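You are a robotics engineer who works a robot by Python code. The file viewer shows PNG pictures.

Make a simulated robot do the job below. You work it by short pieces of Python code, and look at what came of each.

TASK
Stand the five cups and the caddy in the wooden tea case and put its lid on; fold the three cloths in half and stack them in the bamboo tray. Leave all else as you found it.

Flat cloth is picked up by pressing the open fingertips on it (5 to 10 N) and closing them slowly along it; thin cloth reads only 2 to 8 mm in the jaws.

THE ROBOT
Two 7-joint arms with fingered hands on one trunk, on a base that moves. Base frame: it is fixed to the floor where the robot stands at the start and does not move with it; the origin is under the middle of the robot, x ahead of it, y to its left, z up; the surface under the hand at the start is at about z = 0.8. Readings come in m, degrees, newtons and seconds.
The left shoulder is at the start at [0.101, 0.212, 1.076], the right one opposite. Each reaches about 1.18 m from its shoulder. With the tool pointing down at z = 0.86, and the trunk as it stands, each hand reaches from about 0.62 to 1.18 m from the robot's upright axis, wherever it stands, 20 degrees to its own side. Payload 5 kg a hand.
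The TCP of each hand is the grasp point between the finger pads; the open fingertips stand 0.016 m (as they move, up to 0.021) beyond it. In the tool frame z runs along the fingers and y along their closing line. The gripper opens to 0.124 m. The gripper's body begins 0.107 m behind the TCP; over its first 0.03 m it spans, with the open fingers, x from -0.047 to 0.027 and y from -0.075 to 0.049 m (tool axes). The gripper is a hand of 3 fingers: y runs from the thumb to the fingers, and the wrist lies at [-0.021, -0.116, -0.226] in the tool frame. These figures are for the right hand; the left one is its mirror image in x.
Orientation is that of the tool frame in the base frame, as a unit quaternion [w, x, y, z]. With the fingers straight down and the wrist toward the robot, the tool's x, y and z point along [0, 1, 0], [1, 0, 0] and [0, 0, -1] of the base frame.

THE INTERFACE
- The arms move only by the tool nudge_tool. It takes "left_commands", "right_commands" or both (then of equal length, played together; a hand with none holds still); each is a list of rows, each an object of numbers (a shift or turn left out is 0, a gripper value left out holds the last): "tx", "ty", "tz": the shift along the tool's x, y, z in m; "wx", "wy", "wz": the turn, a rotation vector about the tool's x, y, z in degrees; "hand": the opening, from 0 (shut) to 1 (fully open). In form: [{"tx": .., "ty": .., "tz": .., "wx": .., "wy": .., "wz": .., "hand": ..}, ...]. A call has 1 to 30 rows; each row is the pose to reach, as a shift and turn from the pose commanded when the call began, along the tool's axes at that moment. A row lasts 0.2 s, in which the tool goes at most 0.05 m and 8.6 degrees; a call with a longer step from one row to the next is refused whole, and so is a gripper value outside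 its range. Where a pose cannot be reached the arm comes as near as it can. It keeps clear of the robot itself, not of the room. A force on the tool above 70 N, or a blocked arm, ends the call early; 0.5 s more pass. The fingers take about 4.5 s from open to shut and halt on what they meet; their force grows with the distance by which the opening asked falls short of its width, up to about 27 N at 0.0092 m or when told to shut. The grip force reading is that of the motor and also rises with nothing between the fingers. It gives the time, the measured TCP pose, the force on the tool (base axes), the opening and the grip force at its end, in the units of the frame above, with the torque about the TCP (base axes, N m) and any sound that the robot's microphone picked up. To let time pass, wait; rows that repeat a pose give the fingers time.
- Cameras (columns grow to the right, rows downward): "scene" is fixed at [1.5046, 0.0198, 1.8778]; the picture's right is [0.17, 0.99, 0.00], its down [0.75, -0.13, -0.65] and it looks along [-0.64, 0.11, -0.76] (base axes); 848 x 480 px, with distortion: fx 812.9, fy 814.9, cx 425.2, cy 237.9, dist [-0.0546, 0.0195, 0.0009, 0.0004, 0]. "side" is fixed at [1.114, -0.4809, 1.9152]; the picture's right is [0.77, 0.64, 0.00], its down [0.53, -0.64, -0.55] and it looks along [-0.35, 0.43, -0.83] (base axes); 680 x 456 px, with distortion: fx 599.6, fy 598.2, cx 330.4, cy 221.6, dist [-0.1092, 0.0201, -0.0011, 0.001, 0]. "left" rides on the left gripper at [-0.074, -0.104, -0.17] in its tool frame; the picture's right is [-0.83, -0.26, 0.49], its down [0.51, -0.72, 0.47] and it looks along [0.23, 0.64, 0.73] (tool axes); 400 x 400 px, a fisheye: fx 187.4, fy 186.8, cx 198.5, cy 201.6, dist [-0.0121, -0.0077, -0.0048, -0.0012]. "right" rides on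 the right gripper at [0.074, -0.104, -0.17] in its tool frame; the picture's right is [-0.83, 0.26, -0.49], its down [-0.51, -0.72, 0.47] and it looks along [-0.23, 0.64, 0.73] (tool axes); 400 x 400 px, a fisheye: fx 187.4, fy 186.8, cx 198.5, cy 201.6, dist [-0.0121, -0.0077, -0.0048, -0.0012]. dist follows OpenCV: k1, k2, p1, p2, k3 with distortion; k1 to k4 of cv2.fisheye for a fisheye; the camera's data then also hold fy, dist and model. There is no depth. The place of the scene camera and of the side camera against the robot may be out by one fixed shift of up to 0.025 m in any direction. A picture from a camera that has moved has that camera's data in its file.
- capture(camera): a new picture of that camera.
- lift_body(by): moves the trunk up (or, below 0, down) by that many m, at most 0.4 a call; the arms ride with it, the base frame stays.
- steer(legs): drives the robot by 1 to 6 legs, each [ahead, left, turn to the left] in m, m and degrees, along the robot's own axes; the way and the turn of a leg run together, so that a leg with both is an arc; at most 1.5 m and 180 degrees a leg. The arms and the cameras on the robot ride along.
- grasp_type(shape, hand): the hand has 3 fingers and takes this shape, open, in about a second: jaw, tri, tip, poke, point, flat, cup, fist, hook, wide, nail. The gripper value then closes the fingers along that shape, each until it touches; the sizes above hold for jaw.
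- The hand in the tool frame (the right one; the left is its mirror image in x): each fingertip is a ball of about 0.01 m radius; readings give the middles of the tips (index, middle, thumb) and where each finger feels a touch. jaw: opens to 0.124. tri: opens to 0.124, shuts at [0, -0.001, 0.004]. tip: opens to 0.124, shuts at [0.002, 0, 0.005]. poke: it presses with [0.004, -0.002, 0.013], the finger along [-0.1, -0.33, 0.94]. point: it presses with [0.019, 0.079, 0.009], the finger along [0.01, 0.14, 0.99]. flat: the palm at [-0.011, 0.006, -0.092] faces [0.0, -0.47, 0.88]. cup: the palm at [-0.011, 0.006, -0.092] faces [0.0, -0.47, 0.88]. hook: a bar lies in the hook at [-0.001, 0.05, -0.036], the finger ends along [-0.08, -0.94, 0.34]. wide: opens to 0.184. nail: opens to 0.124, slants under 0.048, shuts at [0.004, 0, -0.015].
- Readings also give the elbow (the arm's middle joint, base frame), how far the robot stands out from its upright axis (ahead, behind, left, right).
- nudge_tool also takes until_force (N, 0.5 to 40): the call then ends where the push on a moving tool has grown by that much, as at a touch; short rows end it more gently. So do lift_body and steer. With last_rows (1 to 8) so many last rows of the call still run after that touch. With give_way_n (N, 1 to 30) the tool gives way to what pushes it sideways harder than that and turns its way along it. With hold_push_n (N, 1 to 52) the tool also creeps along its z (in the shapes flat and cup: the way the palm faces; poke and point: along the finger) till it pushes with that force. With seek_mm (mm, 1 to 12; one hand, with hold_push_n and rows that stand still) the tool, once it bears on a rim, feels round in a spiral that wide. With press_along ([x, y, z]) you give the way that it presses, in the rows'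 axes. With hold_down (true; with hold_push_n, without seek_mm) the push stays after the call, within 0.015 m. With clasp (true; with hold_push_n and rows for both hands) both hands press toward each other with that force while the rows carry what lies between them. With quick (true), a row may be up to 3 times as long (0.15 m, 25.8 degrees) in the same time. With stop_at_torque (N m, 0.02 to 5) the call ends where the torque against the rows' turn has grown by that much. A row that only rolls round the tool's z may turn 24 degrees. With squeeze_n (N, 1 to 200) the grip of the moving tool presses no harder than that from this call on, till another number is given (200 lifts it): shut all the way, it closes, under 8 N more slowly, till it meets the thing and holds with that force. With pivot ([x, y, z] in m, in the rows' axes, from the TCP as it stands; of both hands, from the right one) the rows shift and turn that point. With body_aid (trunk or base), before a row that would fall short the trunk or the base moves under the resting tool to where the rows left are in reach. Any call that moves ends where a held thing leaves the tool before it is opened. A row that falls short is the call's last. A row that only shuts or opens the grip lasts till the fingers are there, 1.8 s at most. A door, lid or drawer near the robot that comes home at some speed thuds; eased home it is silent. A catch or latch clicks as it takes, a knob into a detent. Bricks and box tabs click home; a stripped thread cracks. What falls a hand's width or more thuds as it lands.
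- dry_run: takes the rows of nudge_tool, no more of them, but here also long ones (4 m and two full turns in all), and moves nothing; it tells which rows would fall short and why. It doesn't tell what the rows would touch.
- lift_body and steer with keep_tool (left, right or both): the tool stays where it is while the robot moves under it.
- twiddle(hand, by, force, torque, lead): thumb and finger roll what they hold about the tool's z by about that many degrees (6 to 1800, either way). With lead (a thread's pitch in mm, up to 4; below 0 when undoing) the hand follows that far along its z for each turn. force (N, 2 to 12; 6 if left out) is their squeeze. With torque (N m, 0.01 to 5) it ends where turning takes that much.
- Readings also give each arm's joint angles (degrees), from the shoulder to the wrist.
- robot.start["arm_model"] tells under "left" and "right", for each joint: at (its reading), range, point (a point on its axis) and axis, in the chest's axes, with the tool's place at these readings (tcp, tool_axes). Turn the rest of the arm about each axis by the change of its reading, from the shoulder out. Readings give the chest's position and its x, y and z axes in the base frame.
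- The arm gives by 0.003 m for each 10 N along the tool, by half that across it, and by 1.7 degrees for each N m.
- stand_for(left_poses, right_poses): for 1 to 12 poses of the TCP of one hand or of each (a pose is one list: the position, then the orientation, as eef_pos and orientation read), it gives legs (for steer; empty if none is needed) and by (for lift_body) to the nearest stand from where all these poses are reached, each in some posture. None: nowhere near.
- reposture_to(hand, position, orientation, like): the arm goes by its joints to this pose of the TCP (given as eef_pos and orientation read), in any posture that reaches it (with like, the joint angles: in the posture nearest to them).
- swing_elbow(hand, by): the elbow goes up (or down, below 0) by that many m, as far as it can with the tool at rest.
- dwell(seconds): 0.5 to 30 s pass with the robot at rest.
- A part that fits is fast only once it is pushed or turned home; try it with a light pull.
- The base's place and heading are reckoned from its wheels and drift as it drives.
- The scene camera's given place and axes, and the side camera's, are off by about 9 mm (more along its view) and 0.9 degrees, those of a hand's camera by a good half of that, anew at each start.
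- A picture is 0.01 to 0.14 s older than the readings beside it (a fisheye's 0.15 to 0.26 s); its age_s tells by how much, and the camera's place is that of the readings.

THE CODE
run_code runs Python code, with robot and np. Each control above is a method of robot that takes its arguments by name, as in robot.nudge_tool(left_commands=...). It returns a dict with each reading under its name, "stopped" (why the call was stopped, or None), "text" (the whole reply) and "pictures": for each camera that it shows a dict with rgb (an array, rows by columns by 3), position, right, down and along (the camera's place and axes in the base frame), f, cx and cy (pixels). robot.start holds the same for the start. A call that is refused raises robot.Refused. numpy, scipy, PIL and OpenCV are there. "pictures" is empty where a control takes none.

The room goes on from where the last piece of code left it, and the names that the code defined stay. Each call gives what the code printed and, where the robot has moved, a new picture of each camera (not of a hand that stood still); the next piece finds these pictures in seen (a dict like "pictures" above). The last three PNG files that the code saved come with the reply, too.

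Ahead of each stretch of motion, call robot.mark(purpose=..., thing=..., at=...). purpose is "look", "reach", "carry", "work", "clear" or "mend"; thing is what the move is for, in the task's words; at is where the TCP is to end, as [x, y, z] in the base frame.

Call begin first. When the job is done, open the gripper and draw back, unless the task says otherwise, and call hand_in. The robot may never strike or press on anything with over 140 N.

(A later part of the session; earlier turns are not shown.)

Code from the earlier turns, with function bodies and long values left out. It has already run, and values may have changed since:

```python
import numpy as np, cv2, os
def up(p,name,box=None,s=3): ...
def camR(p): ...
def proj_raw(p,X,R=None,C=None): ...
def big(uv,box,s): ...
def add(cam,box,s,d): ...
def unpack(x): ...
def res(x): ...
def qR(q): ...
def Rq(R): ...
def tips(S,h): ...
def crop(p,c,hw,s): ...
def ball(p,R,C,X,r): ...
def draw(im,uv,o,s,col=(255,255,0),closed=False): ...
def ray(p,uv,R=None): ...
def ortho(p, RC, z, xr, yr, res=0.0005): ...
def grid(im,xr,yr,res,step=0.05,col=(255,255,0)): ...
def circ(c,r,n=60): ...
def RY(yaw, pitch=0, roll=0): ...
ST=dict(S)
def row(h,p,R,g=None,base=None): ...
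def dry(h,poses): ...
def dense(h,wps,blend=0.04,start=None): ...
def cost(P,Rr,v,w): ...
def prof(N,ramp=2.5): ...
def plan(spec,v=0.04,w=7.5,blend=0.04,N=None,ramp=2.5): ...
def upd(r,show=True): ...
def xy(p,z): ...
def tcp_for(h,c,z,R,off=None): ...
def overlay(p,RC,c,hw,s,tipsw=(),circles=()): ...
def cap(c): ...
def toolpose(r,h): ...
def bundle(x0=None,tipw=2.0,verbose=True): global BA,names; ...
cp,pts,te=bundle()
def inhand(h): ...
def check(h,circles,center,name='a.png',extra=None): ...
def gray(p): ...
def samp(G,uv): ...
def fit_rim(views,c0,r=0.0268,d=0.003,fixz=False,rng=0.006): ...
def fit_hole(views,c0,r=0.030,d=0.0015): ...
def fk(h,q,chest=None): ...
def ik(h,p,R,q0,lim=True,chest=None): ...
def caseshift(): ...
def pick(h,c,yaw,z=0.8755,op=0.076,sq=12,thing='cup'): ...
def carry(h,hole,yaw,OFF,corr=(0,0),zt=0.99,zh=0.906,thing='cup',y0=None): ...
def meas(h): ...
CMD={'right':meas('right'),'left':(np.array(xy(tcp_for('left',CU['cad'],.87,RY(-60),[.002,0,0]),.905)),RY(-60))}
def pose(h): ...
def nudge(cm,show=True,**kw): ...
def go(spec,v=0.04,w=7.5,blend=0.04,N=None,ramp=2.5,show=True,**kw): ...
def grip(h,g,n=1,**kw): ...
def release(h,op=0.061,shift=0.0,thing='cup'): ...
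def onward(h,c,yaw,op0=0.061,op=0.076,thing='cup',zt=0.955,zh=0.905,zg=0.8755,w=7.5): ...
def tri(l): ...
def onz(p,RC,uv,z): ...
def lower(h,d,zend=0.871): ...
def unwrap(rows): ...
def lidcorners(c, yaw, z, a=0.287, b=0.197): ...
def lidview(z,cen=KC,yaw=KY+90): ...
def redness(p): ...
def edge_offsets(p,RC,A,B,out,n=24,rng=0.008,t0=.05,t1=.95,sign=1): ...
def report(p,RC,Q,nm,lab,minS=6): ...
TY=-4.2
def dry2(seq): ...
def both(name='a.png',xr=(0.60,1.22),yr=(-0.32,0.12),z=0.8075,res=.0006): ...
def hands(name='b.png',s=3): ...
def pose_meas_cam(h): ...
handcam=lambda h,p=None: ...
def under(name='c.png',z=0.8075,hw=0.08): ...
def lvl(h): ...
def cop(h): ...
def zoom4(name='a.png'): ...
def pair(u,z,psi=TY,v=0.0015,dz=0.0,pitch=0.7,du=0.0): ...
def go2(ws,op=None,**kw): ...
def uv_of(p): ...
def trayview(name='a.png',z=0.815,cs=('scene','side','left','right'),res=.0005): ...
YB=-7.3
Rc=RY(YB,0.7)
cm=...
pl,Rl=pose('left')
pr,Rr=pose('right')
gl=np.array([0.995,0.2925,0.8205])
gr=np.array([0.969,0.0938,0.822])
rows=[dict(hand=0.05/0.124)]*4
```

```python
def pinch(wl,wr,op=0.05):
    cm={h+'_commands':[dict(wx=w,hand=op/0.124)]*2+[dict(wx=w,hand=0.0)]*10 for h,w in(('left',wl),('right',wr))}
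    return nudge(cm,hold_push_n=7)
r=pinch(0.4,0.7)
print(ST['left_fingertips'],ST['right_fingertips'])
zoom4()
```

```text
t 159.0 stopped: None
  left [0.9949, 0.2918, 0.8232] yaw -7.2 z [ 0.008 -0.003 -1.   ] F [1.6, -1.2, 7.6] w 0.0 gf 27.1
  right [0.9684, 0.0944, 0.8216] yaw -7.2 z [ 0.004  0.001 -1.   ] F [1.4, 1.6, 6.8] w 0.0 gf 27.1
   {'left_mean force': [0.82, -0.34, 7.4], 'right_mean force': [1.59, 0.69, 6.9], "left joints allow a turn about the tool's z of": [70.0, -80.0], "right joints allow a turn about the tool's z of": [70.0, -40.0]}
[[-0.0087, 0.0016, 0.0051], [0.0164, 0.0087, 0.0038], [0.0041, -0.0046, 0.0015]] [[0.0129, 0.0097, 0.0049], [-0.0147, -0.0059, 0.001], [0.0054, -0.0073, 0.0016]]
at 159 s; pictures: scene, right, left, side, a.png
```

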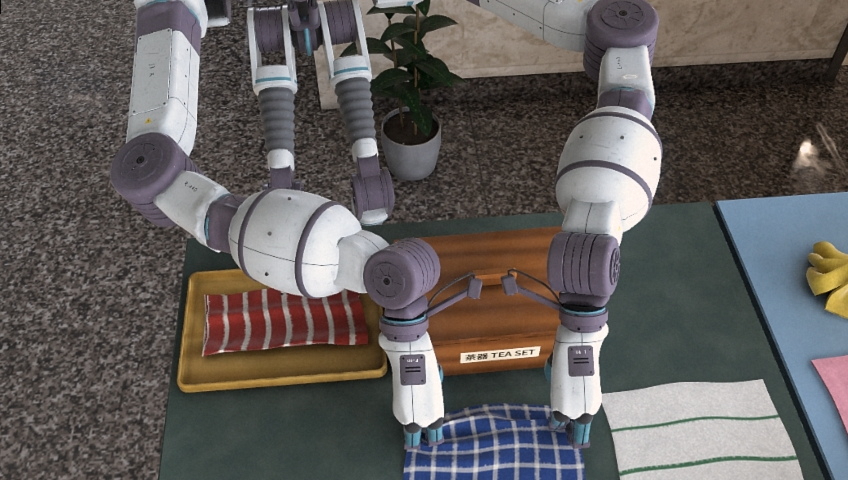

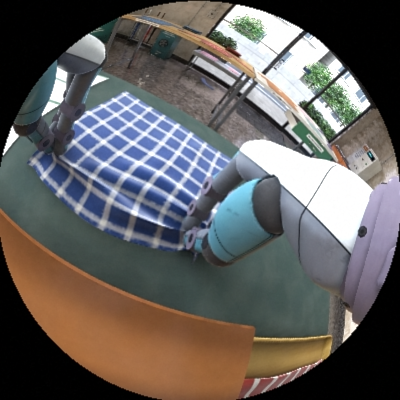

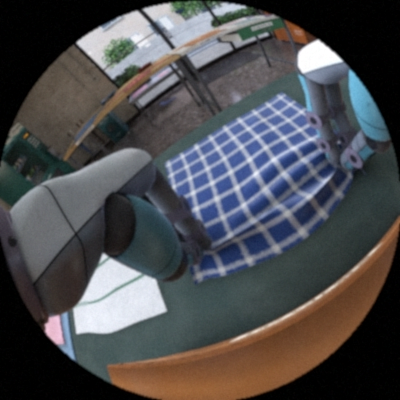

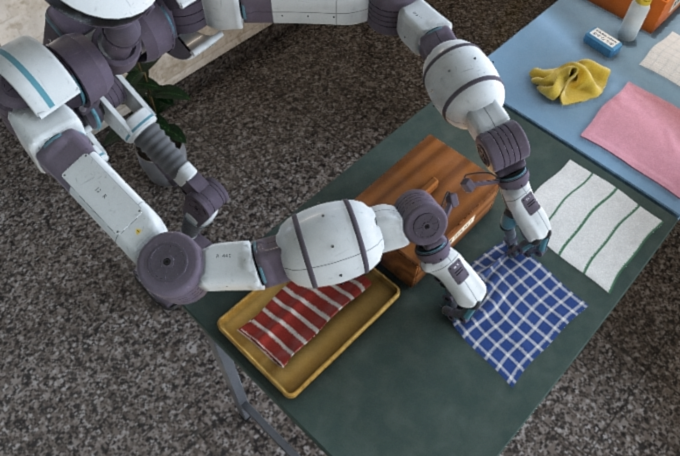

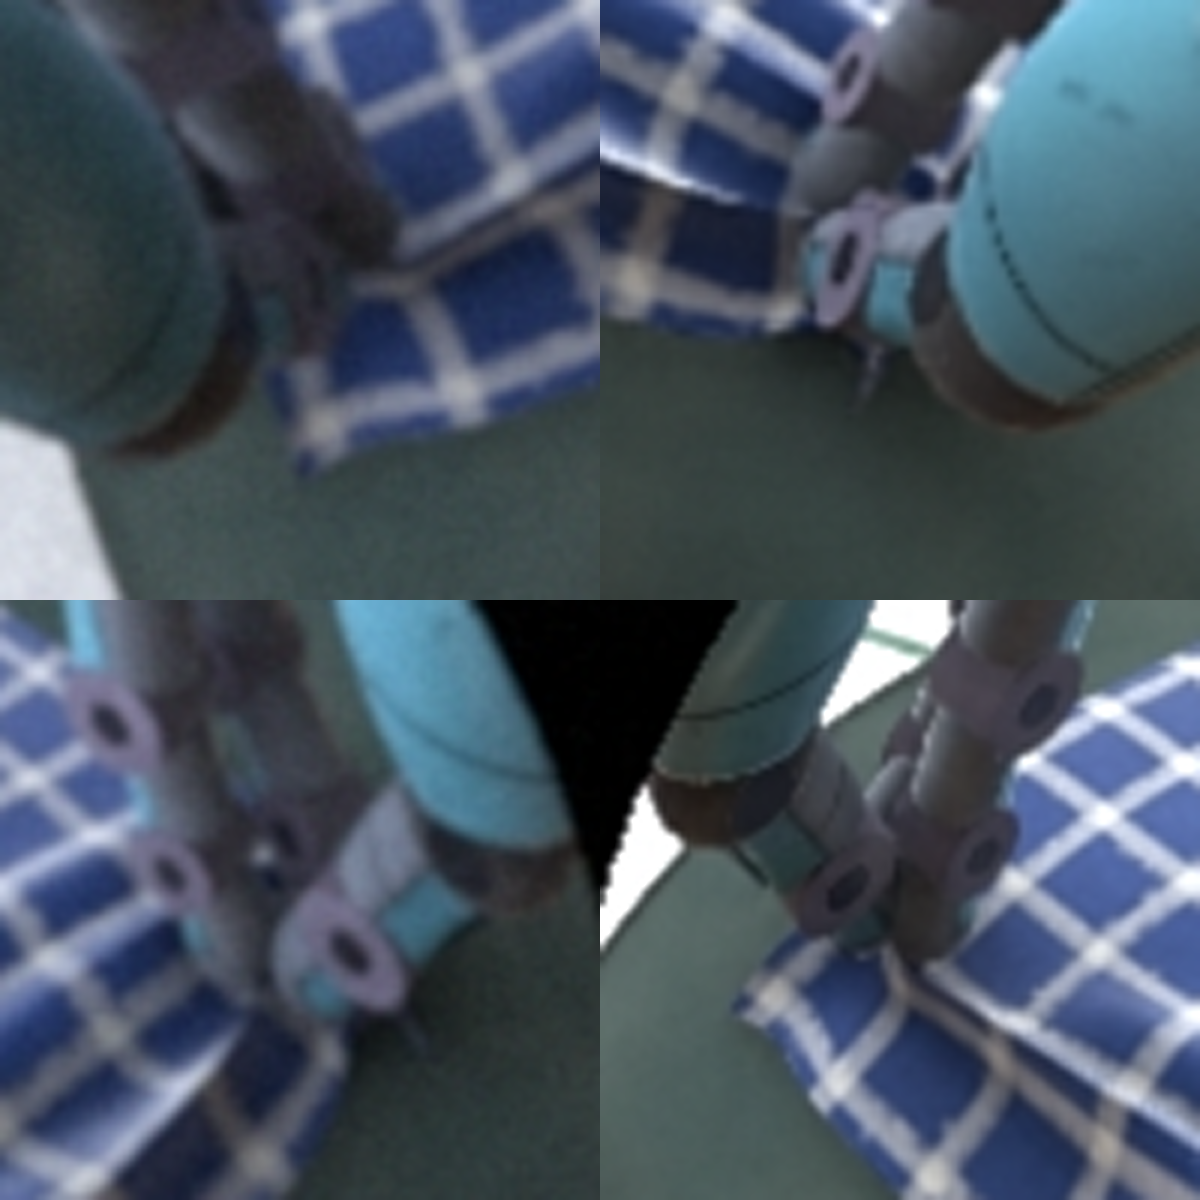

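```python
robot.mark(purpose='carry',thing='blue cloth',at=[0.995,0.292,0.87])
pl,Rl=pose('left'); pr,Rr=pose('right')
r=go({'left':([(pl+[0,0,.052],Rl)],None),'right':([(pr+[0,0,.053],Rr)],None)},v=0.012,ramp=2)
print(ST['left_fingertips'],ST['right_fingertips'])
zoom4()
```

```text
t 161.0 stopped: None
  left [0.9946, 0.2924, 0.8693] yaw -7.3 z [ 0.006 -0.    -1.   ] F [0.2, -0.1, -0.4] w 0.0 gf 26.7
  right [0.9682, 0.0937, 0.8701] yaw -7.2 z [ 0.  0. -1.] F [-0.4, 0.2, 0.2] w 0.0 gf 26.8
   {"left joints allow a turn about the tool's z of": [70.0, -80.0], "right joints allow a turn about the tool's z of": [70.0, -40.0]}
[[-0.0083, 0.0008, 0.0037], [0.0164, 0.0087, 0.0038], [0.0041, -0.0046, 0.0015]] [[0.0126, 0.0073, 0.0038], [-0.0147, -0.0059, 0.001], [0.0033, -0.0038, -0.0004]]
at 161 s; pictures: scene, right, left, side, a.png
```

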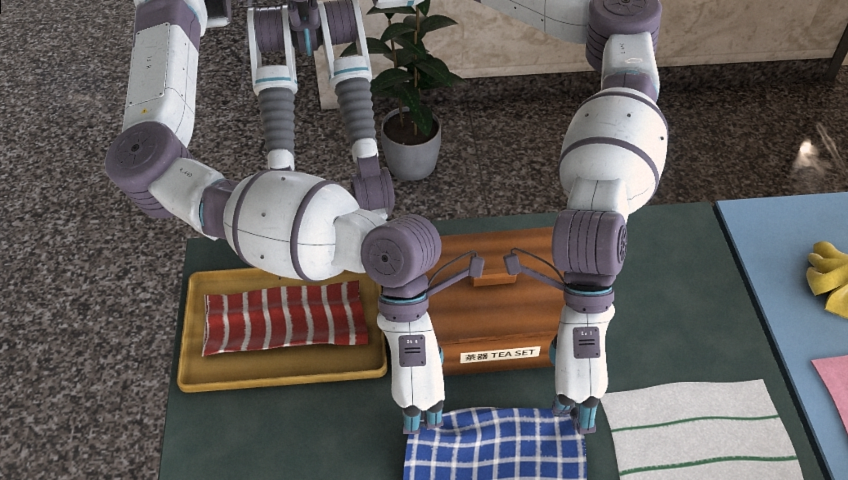

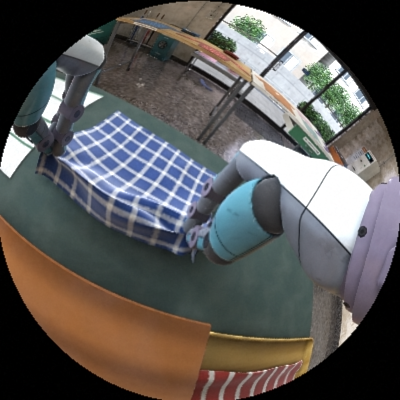

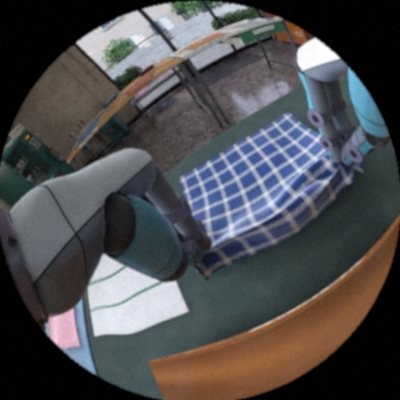

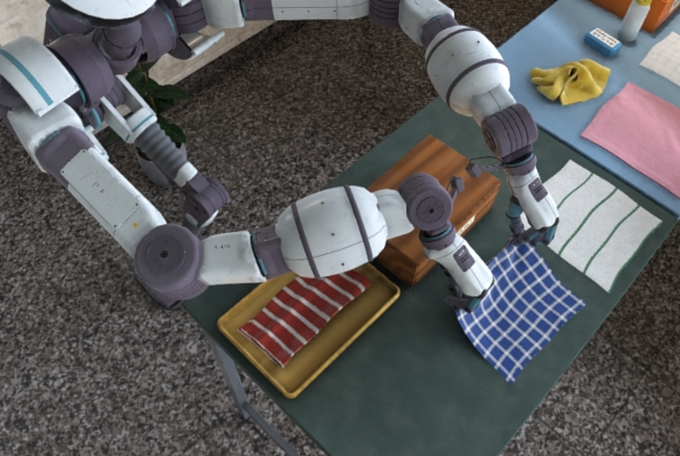

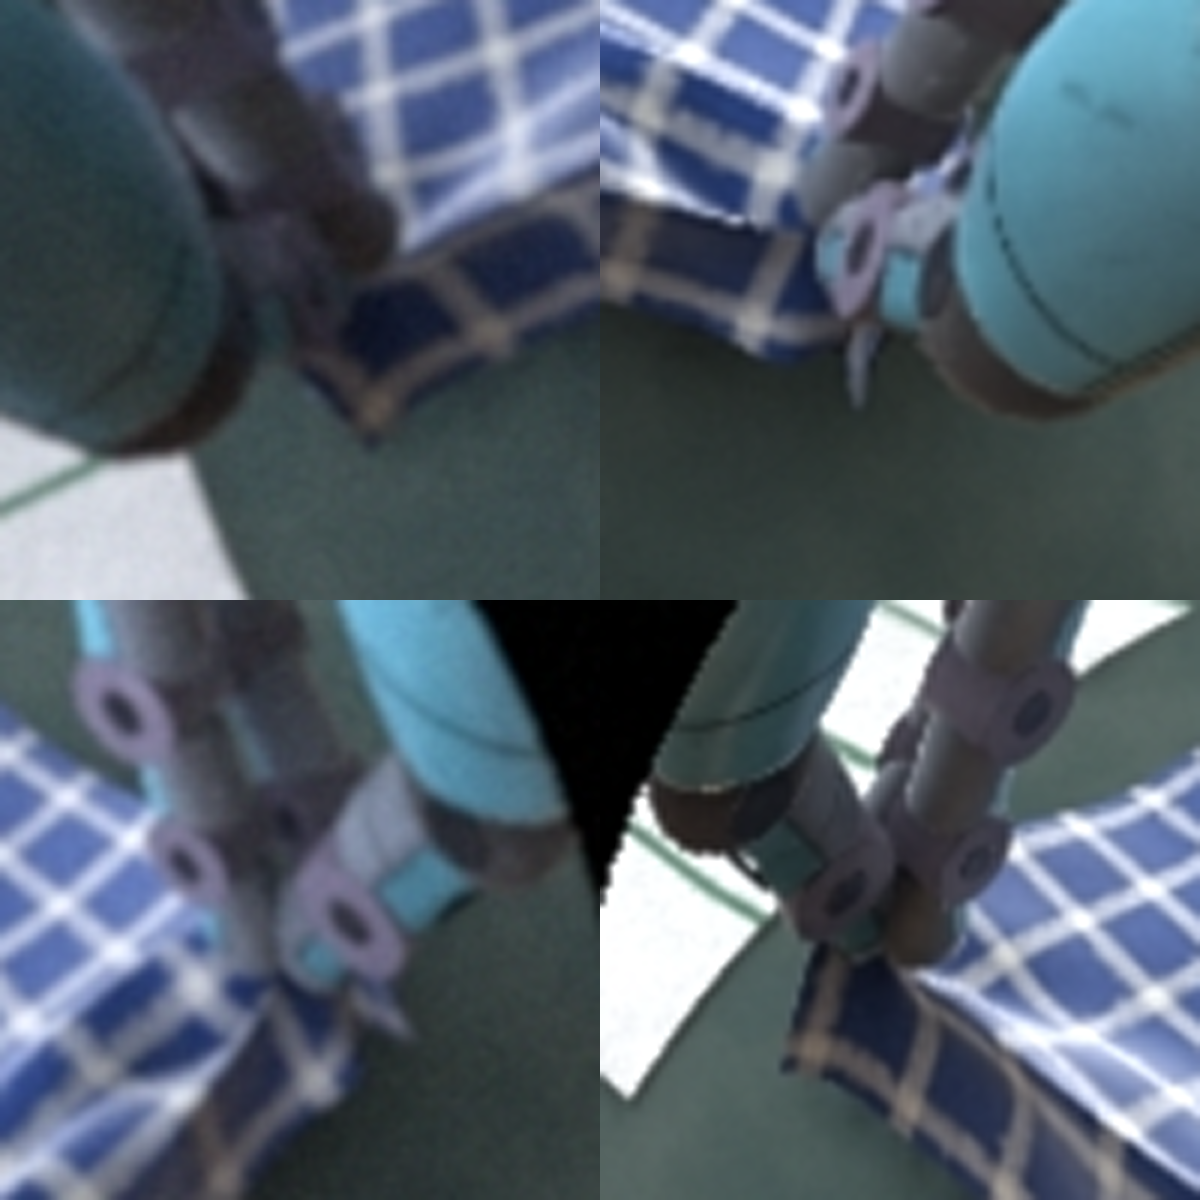

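```python
for h in('left','right'): CMD[h]=(meas(h)[0],RY(YB,0.25))
D=np.linalg.norm(meas('left')[0][:2]-meas('right')[0][:2])
m=uv_of((meas('left')[0]+meas('right')[0])/2); print(D,m)
w0=pair(m[0]+0.012,1.06,YB,v=m[1]-0.01); w0=tuple((p,RY(YB,.7)) for p,_ in w0)
ws=[w0,pair(0.20,1.065,v=0.004),pair(-0.048,1.06,v=0.004)]
robot.mark(purpose='carry',thing='blue cloth',at=ws[-1][0][0].tolist())
cm=plan({'left':([w[0] for w in ws],None),'right':([w[1] for w in ws],None)},v=0.028,blend=.09,ramp=4); print(len(cm['left_commands']))
if len(cm['left_commands'])<=30:
    r=nudge(cm)
    up(cap('side'),'a.png',(170,150,450,420),4)
    up(cap('scene'),'b.png',(130,60,450,420),3)
```

```text
0.20044612742579987 [0.2178073  0.30281503]
28
t 167.4 stopped: None
  left [0.7026, 0.0149, 1.0592] yaw -4.3 z [ 0.01  -0.002 -1.   ] F [0.3, -0.1, -0.1] w 0.0 gf 27.4
  right [0.6878, -0.1853, 1.0609] yaw -4.3 z [ 0.004 -0.002 -1.   ] F [-0.1, 0.2, 0.3] w 0.0 gf 27.4
   {"left joints allow a turn about the tool's z of": [220.0, -120.0], "right joints allow a turn about the tool's z of": [300.0, -50.0]}
at 169 s; pictures: scene, right, left, side, a.png, b.png
```

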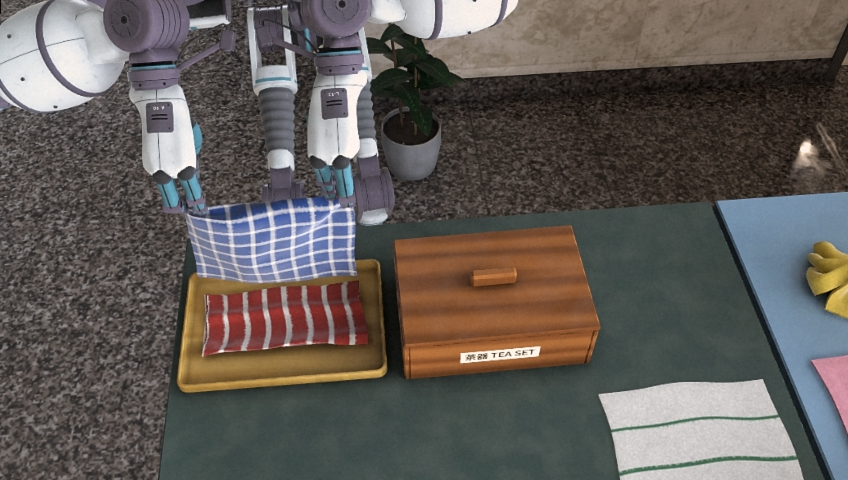

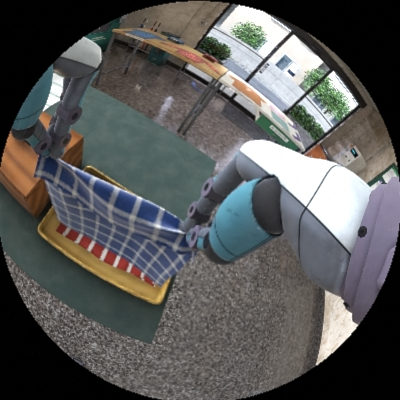

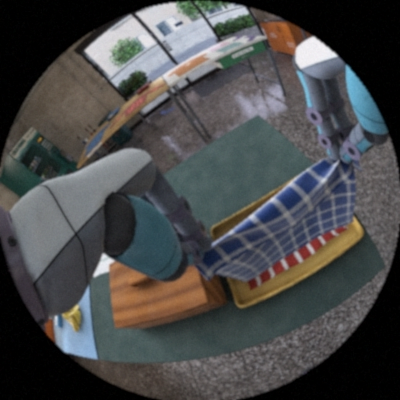

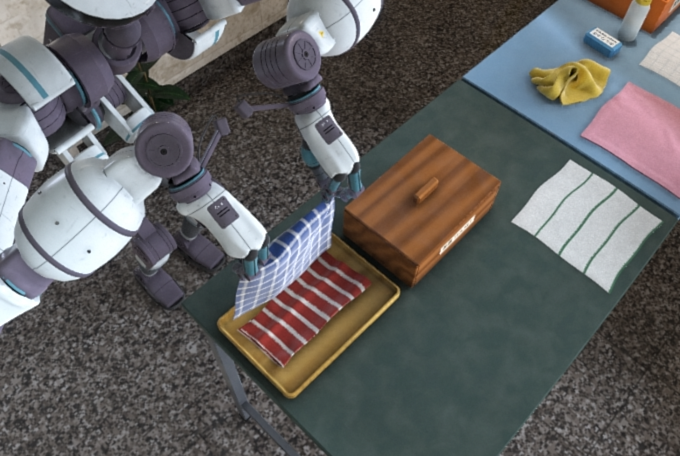

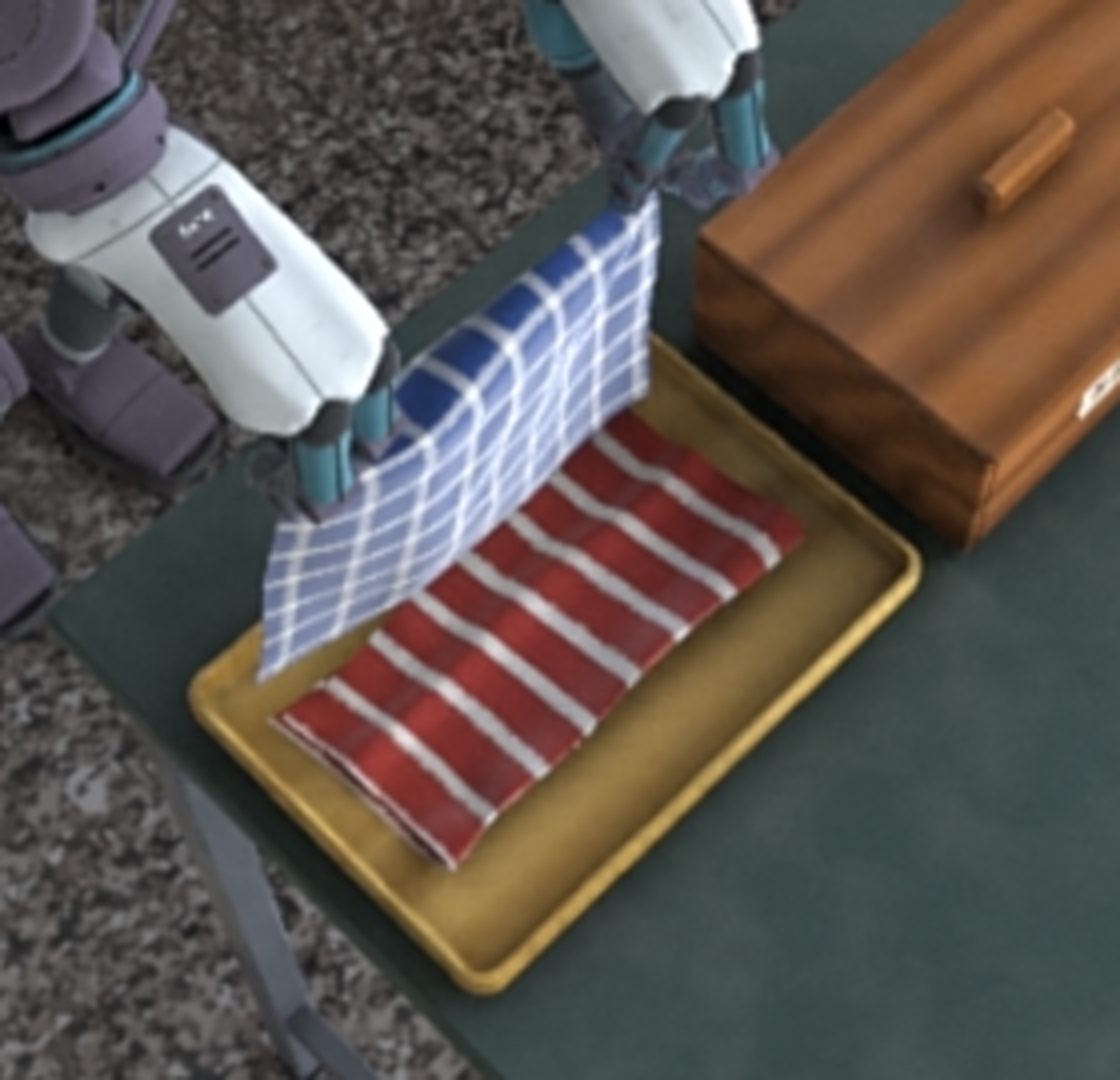

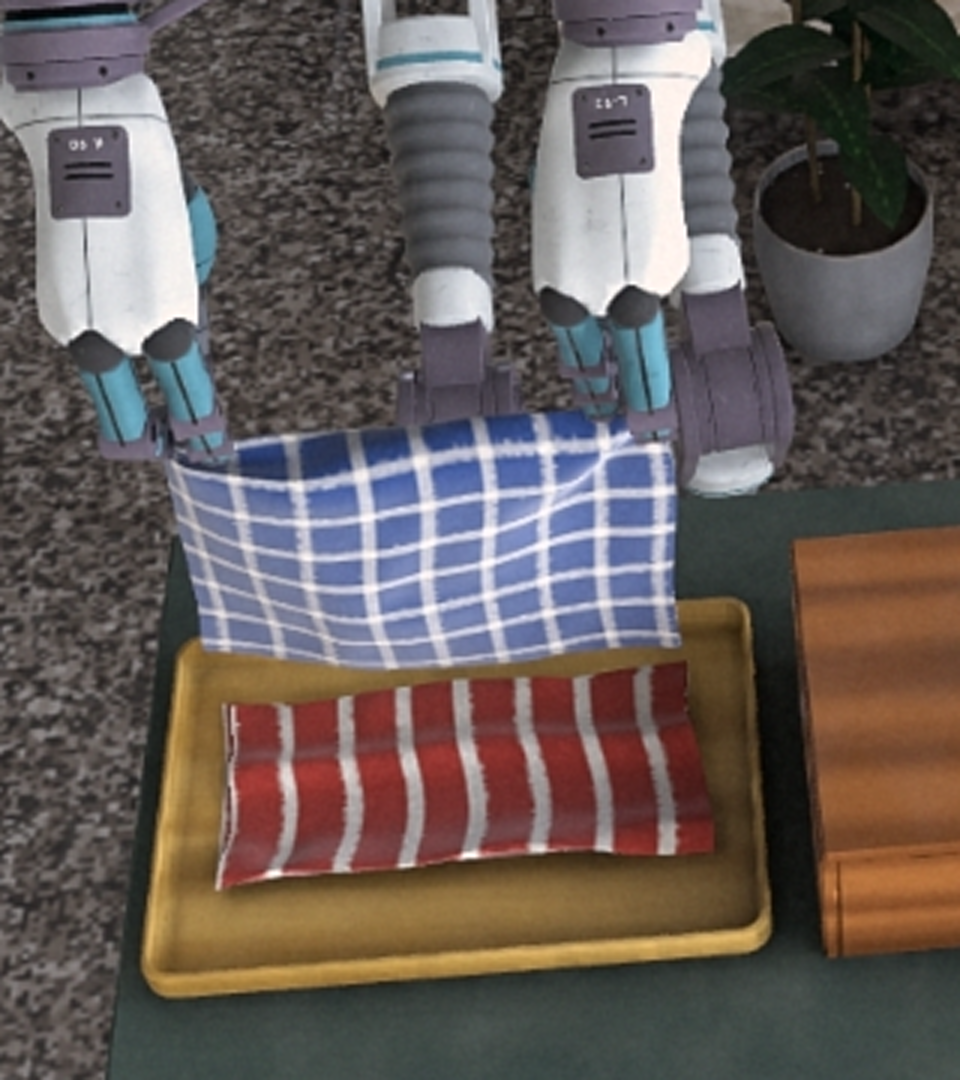

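```python
sc,sd=cap('scene'),cap('side')
def edge(prs):
    for a,b in prs:
        X,e=tri([(sc,cp['scene'],big(a,(130,60),3)),(sd,cp['side'],big(b,(170,150),4))]); print(X.round(3),uv_of(X).round(3),e)
edge((((201,650),(258,682)),((681,644),(649,395)),((278,655),(343,634)),((335,665),(405,597)),((440,668),(492,528)),((553,655),(560,462))))
hands()
```

```text
[ 0.664 -0.222  0.865] [-0.068 -0.135] [array([-0.2,  0.3]), array([-0. , -0.3])]
[0.697 0.03  0.854] [-0.054  0.12 ] [array([-0.8,  1.6]), array([-0.2, -1.4])]
[ 0.681 -0.18   0.873] [-0.055 -0.091] [array([-0.1,  0.3]), array([-0. , -0.2])]
[ 0.693 -0.148  0.877] [-0.045 -0.059] [array([ 0.5, -0.9]), array([0.1, 0.8])]
[ 0.701 -0.093  0.874] [-0.041 -0.003] [array([ 1. , -1.9]), array([0.3, 1.7])]
[ 0.694 -0.036  0.86 ] [-0.052  0.053] [array([ 0.3, -0.5]), array([0.1, 0.5])]
at 169 s; pictures: b.png
```

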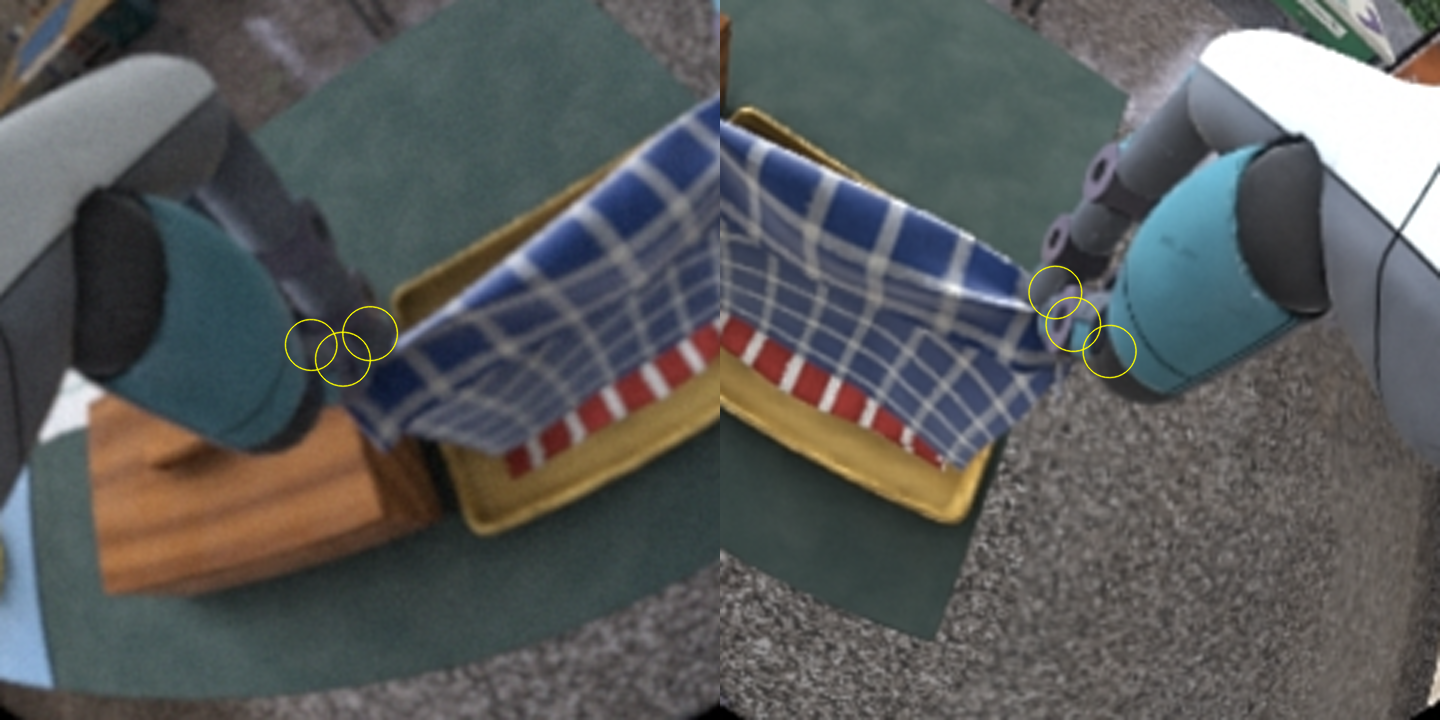

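```python
V0=0.009; DZ=0.004
ws=[pair(-0.062,1.026,TY+1,v=V0,dz=DZ),pair(-0.036,1.010,TY+1,v=V0,dz=DZ),pair(0.080,0.892,TY+1,v=V0,dz=DZ)]
robot.mark(purpose='work',thing='blue cloth',at=ws[-1][0][0].tolist())
r=go2(ws,v=0.012,blend=.012,ramp=3)
trayview(z=0.822)
up(cap('side'),'b.png',(200,200,440,420),4)
zoom4('c.png')
```

```text
t 173.3 stopped: None
  left [0.8287, 0.0102, 0.8942] yaw -4.3 z [ 0.014 -0.001 -1.   ] F [0.3, 0.1, -0.2] w 0.0 gf 26.6
  right [0.8179, -0.1903, 0.8901] yaw -4.3 z [ 0.01  -0.002 -1.   ] F [0.0, 0.3, 0.3] w 0.0 gf 27.1
   {"left joints allow a turn about the tool's z of": [210.0, -130.0], "right joints allow a turn about the tool's z of": [310.0, -40.0]}
at 174 s; pictures: scene, right, left, side, a.png, b.png, c.png
```

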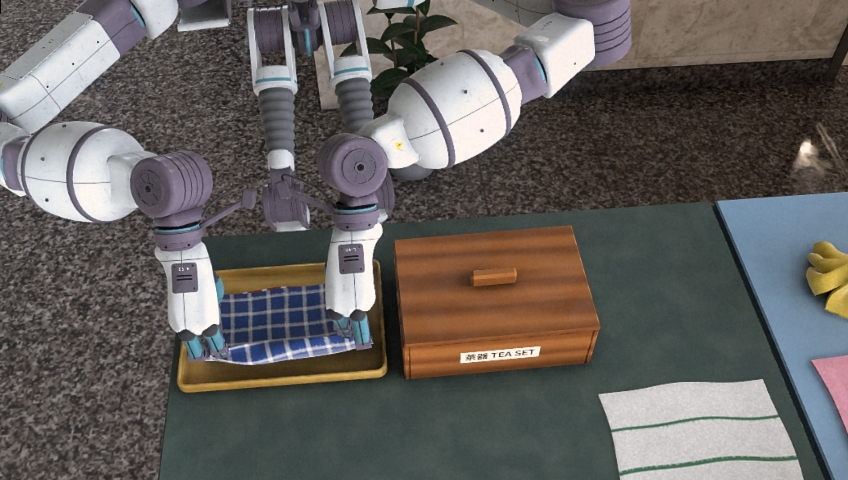

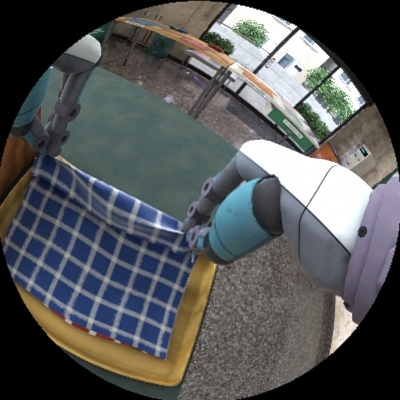

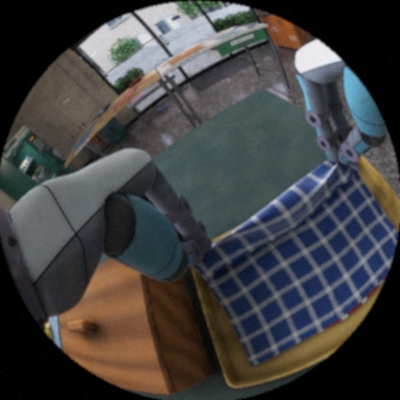

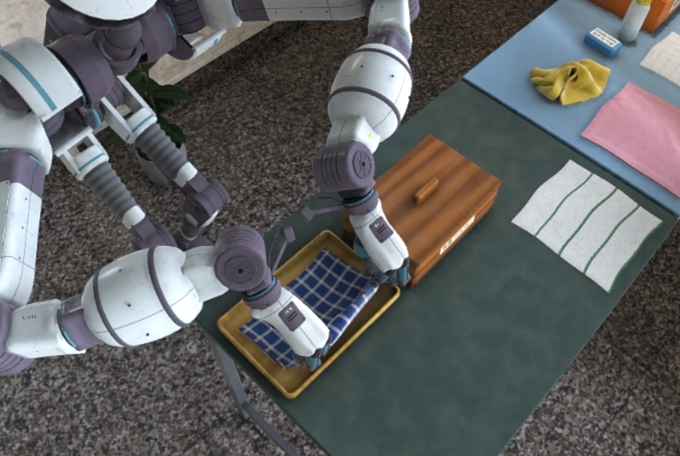

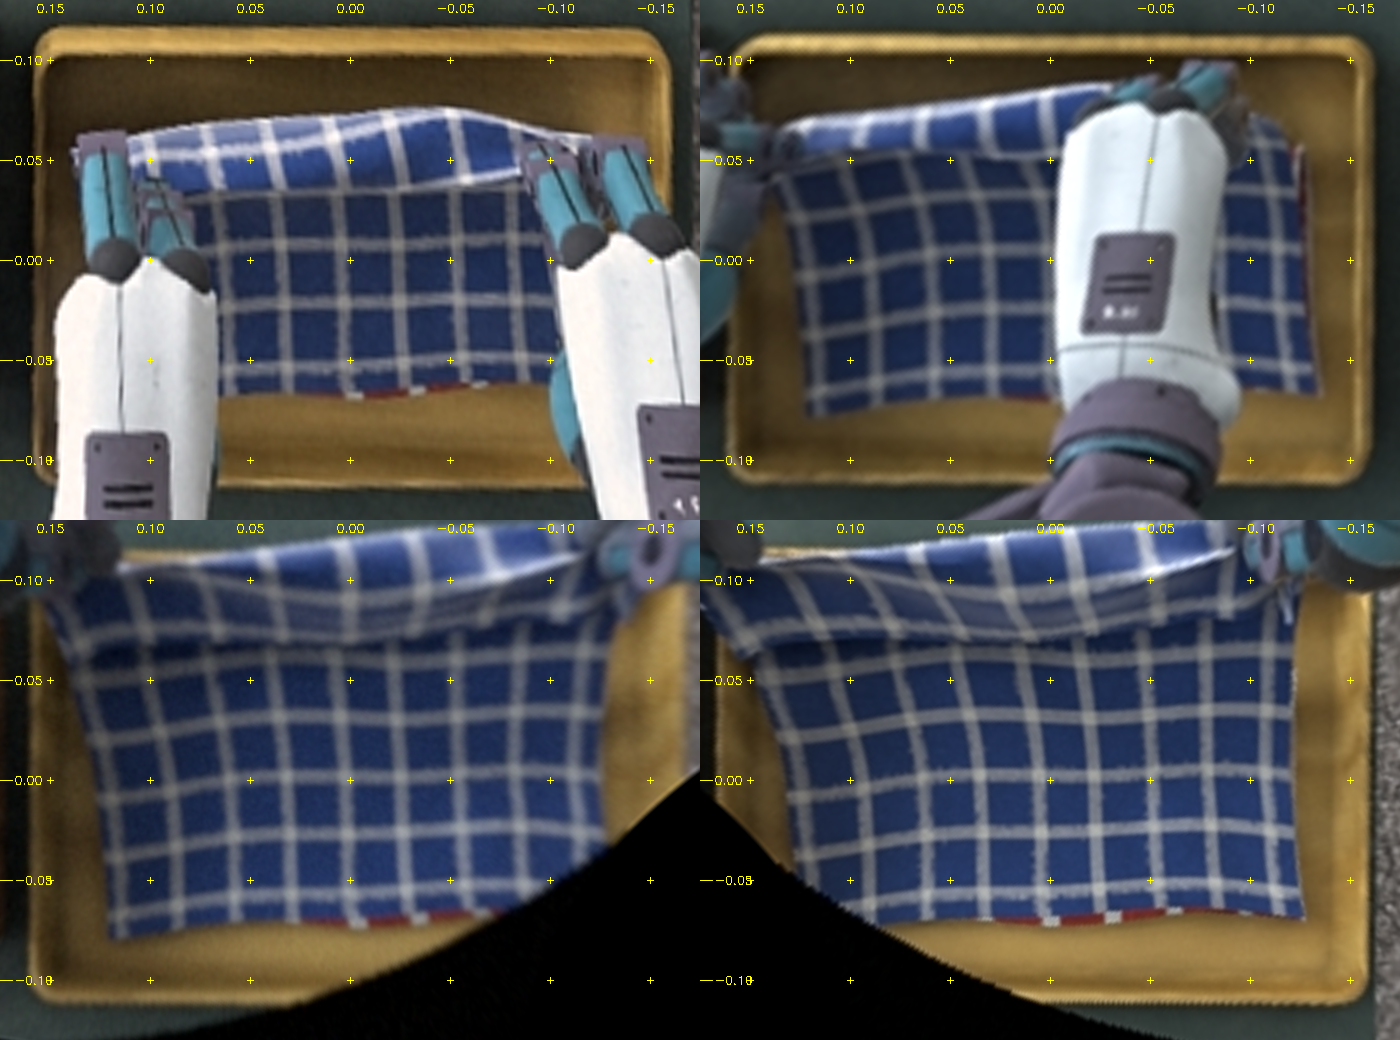

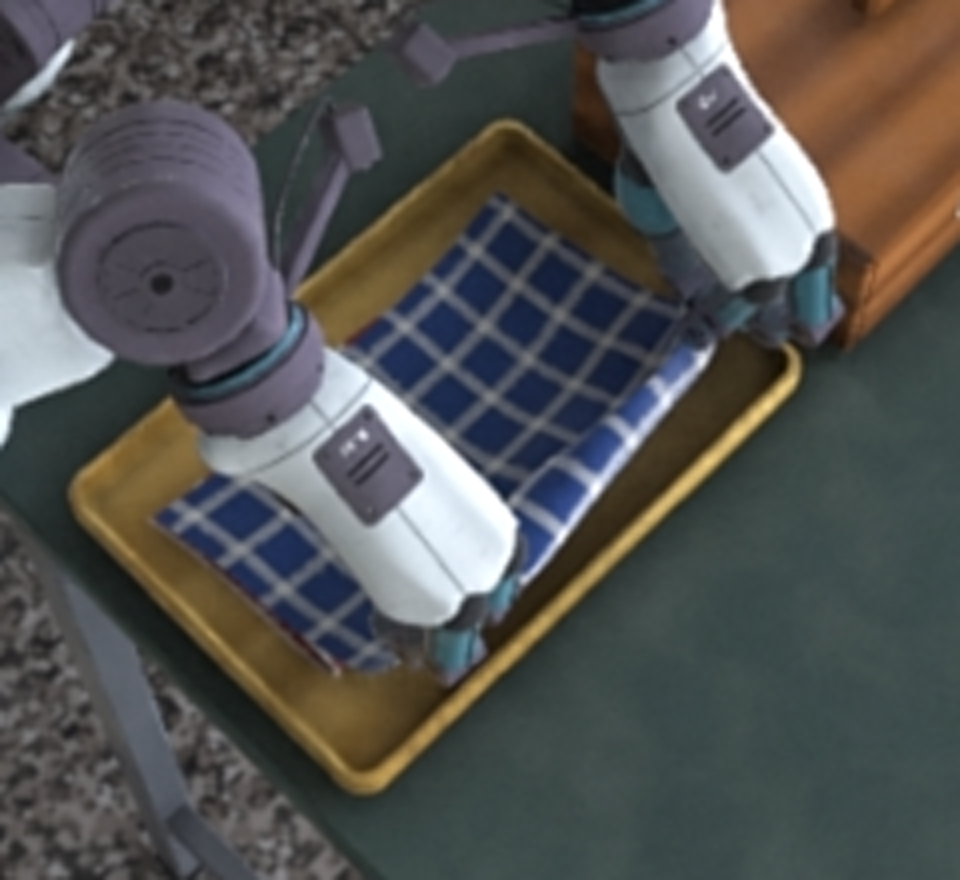

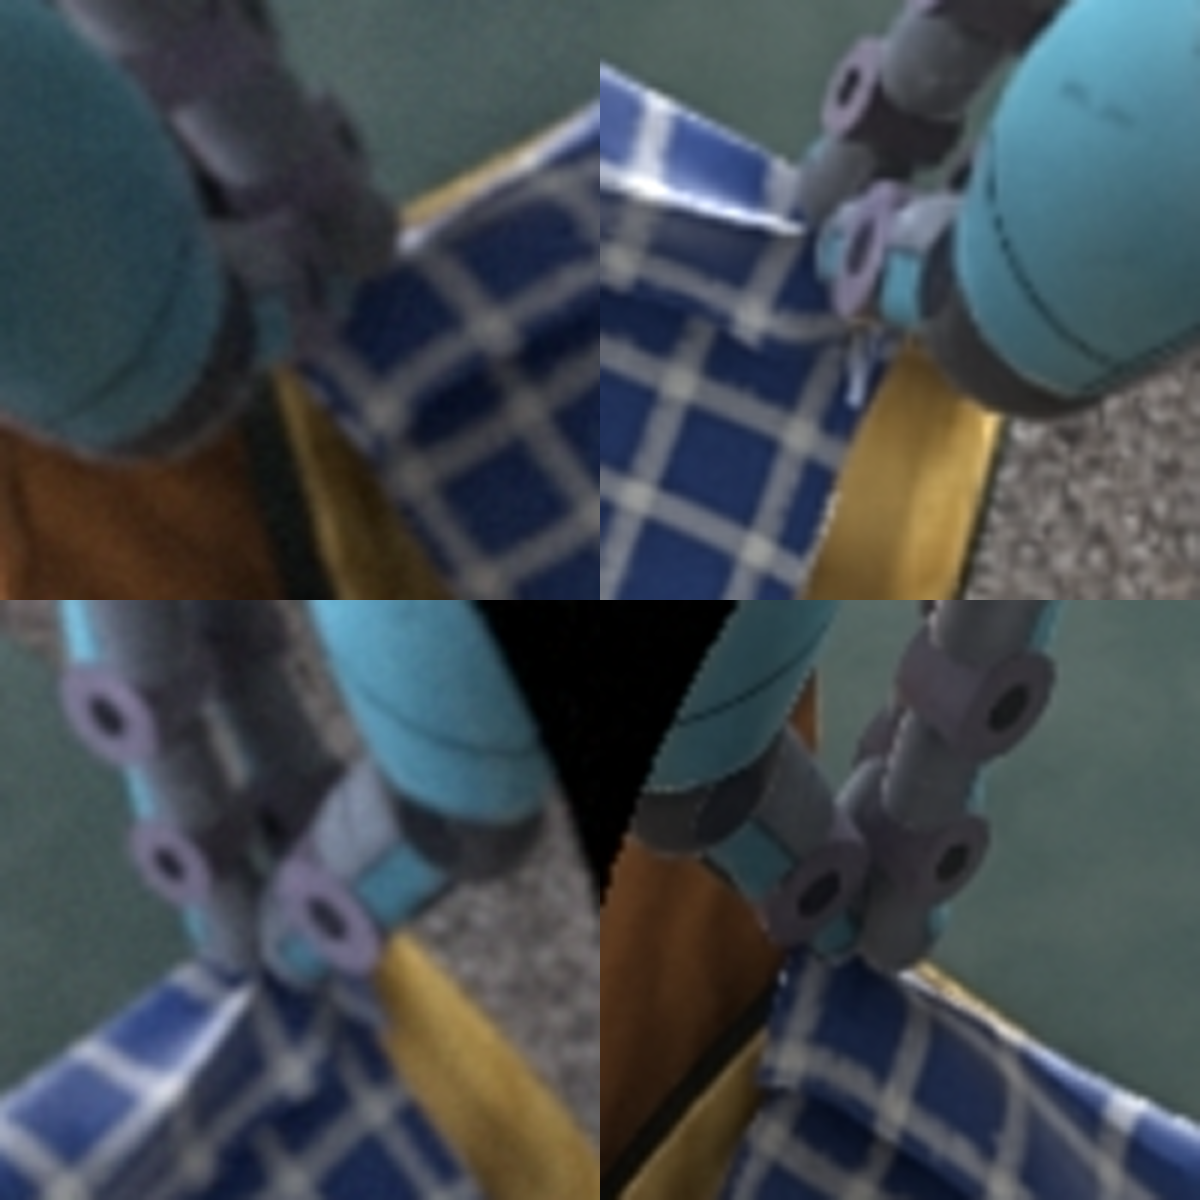

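```python
ws=[pair(0.042,0.887,TY+2.5,v=V0-.002,dz=.002),pair(0.006,0.870,TY+4,v=V0-.005,dz=0),pair(-0.003,0.848,TY+4.5,v=V0-.006,dz=-.001)]
robot.mark(purpose='work',thing='blue cloth',at=ws[-1][0][0].tolist())
r=go2(ws,v=0.011,blend=.02,ramp=2.5)
trayview(z=0.825)
up(cap('side'),'b.png',(225,230,395,380),6)
zoom4('c.png')
```

```text
t 177.0 stopped: None
  left [0.7392, 0.0105, 0.8471] yaw -4.2 z [ 0.01  -0.002 -1.   ] F [0.2, 0.0, -0.2] w 0.0 gf 27.2
  right [0.7403, -0.1898, 0.8487] yaw -4.3 z [ 0.006 -0.    -1.   ] F [-0.1, 0.1, 0.4] w 0.0 gf 26.9
   {"left joints allow a turn about the tool's z of": [230.0, -50.0], "right joints allow a turn about the tool's z of": [300.0, -40.0]}
at 177 s; pictures: scene, right, left, side, a.png, b.png, c.png
```

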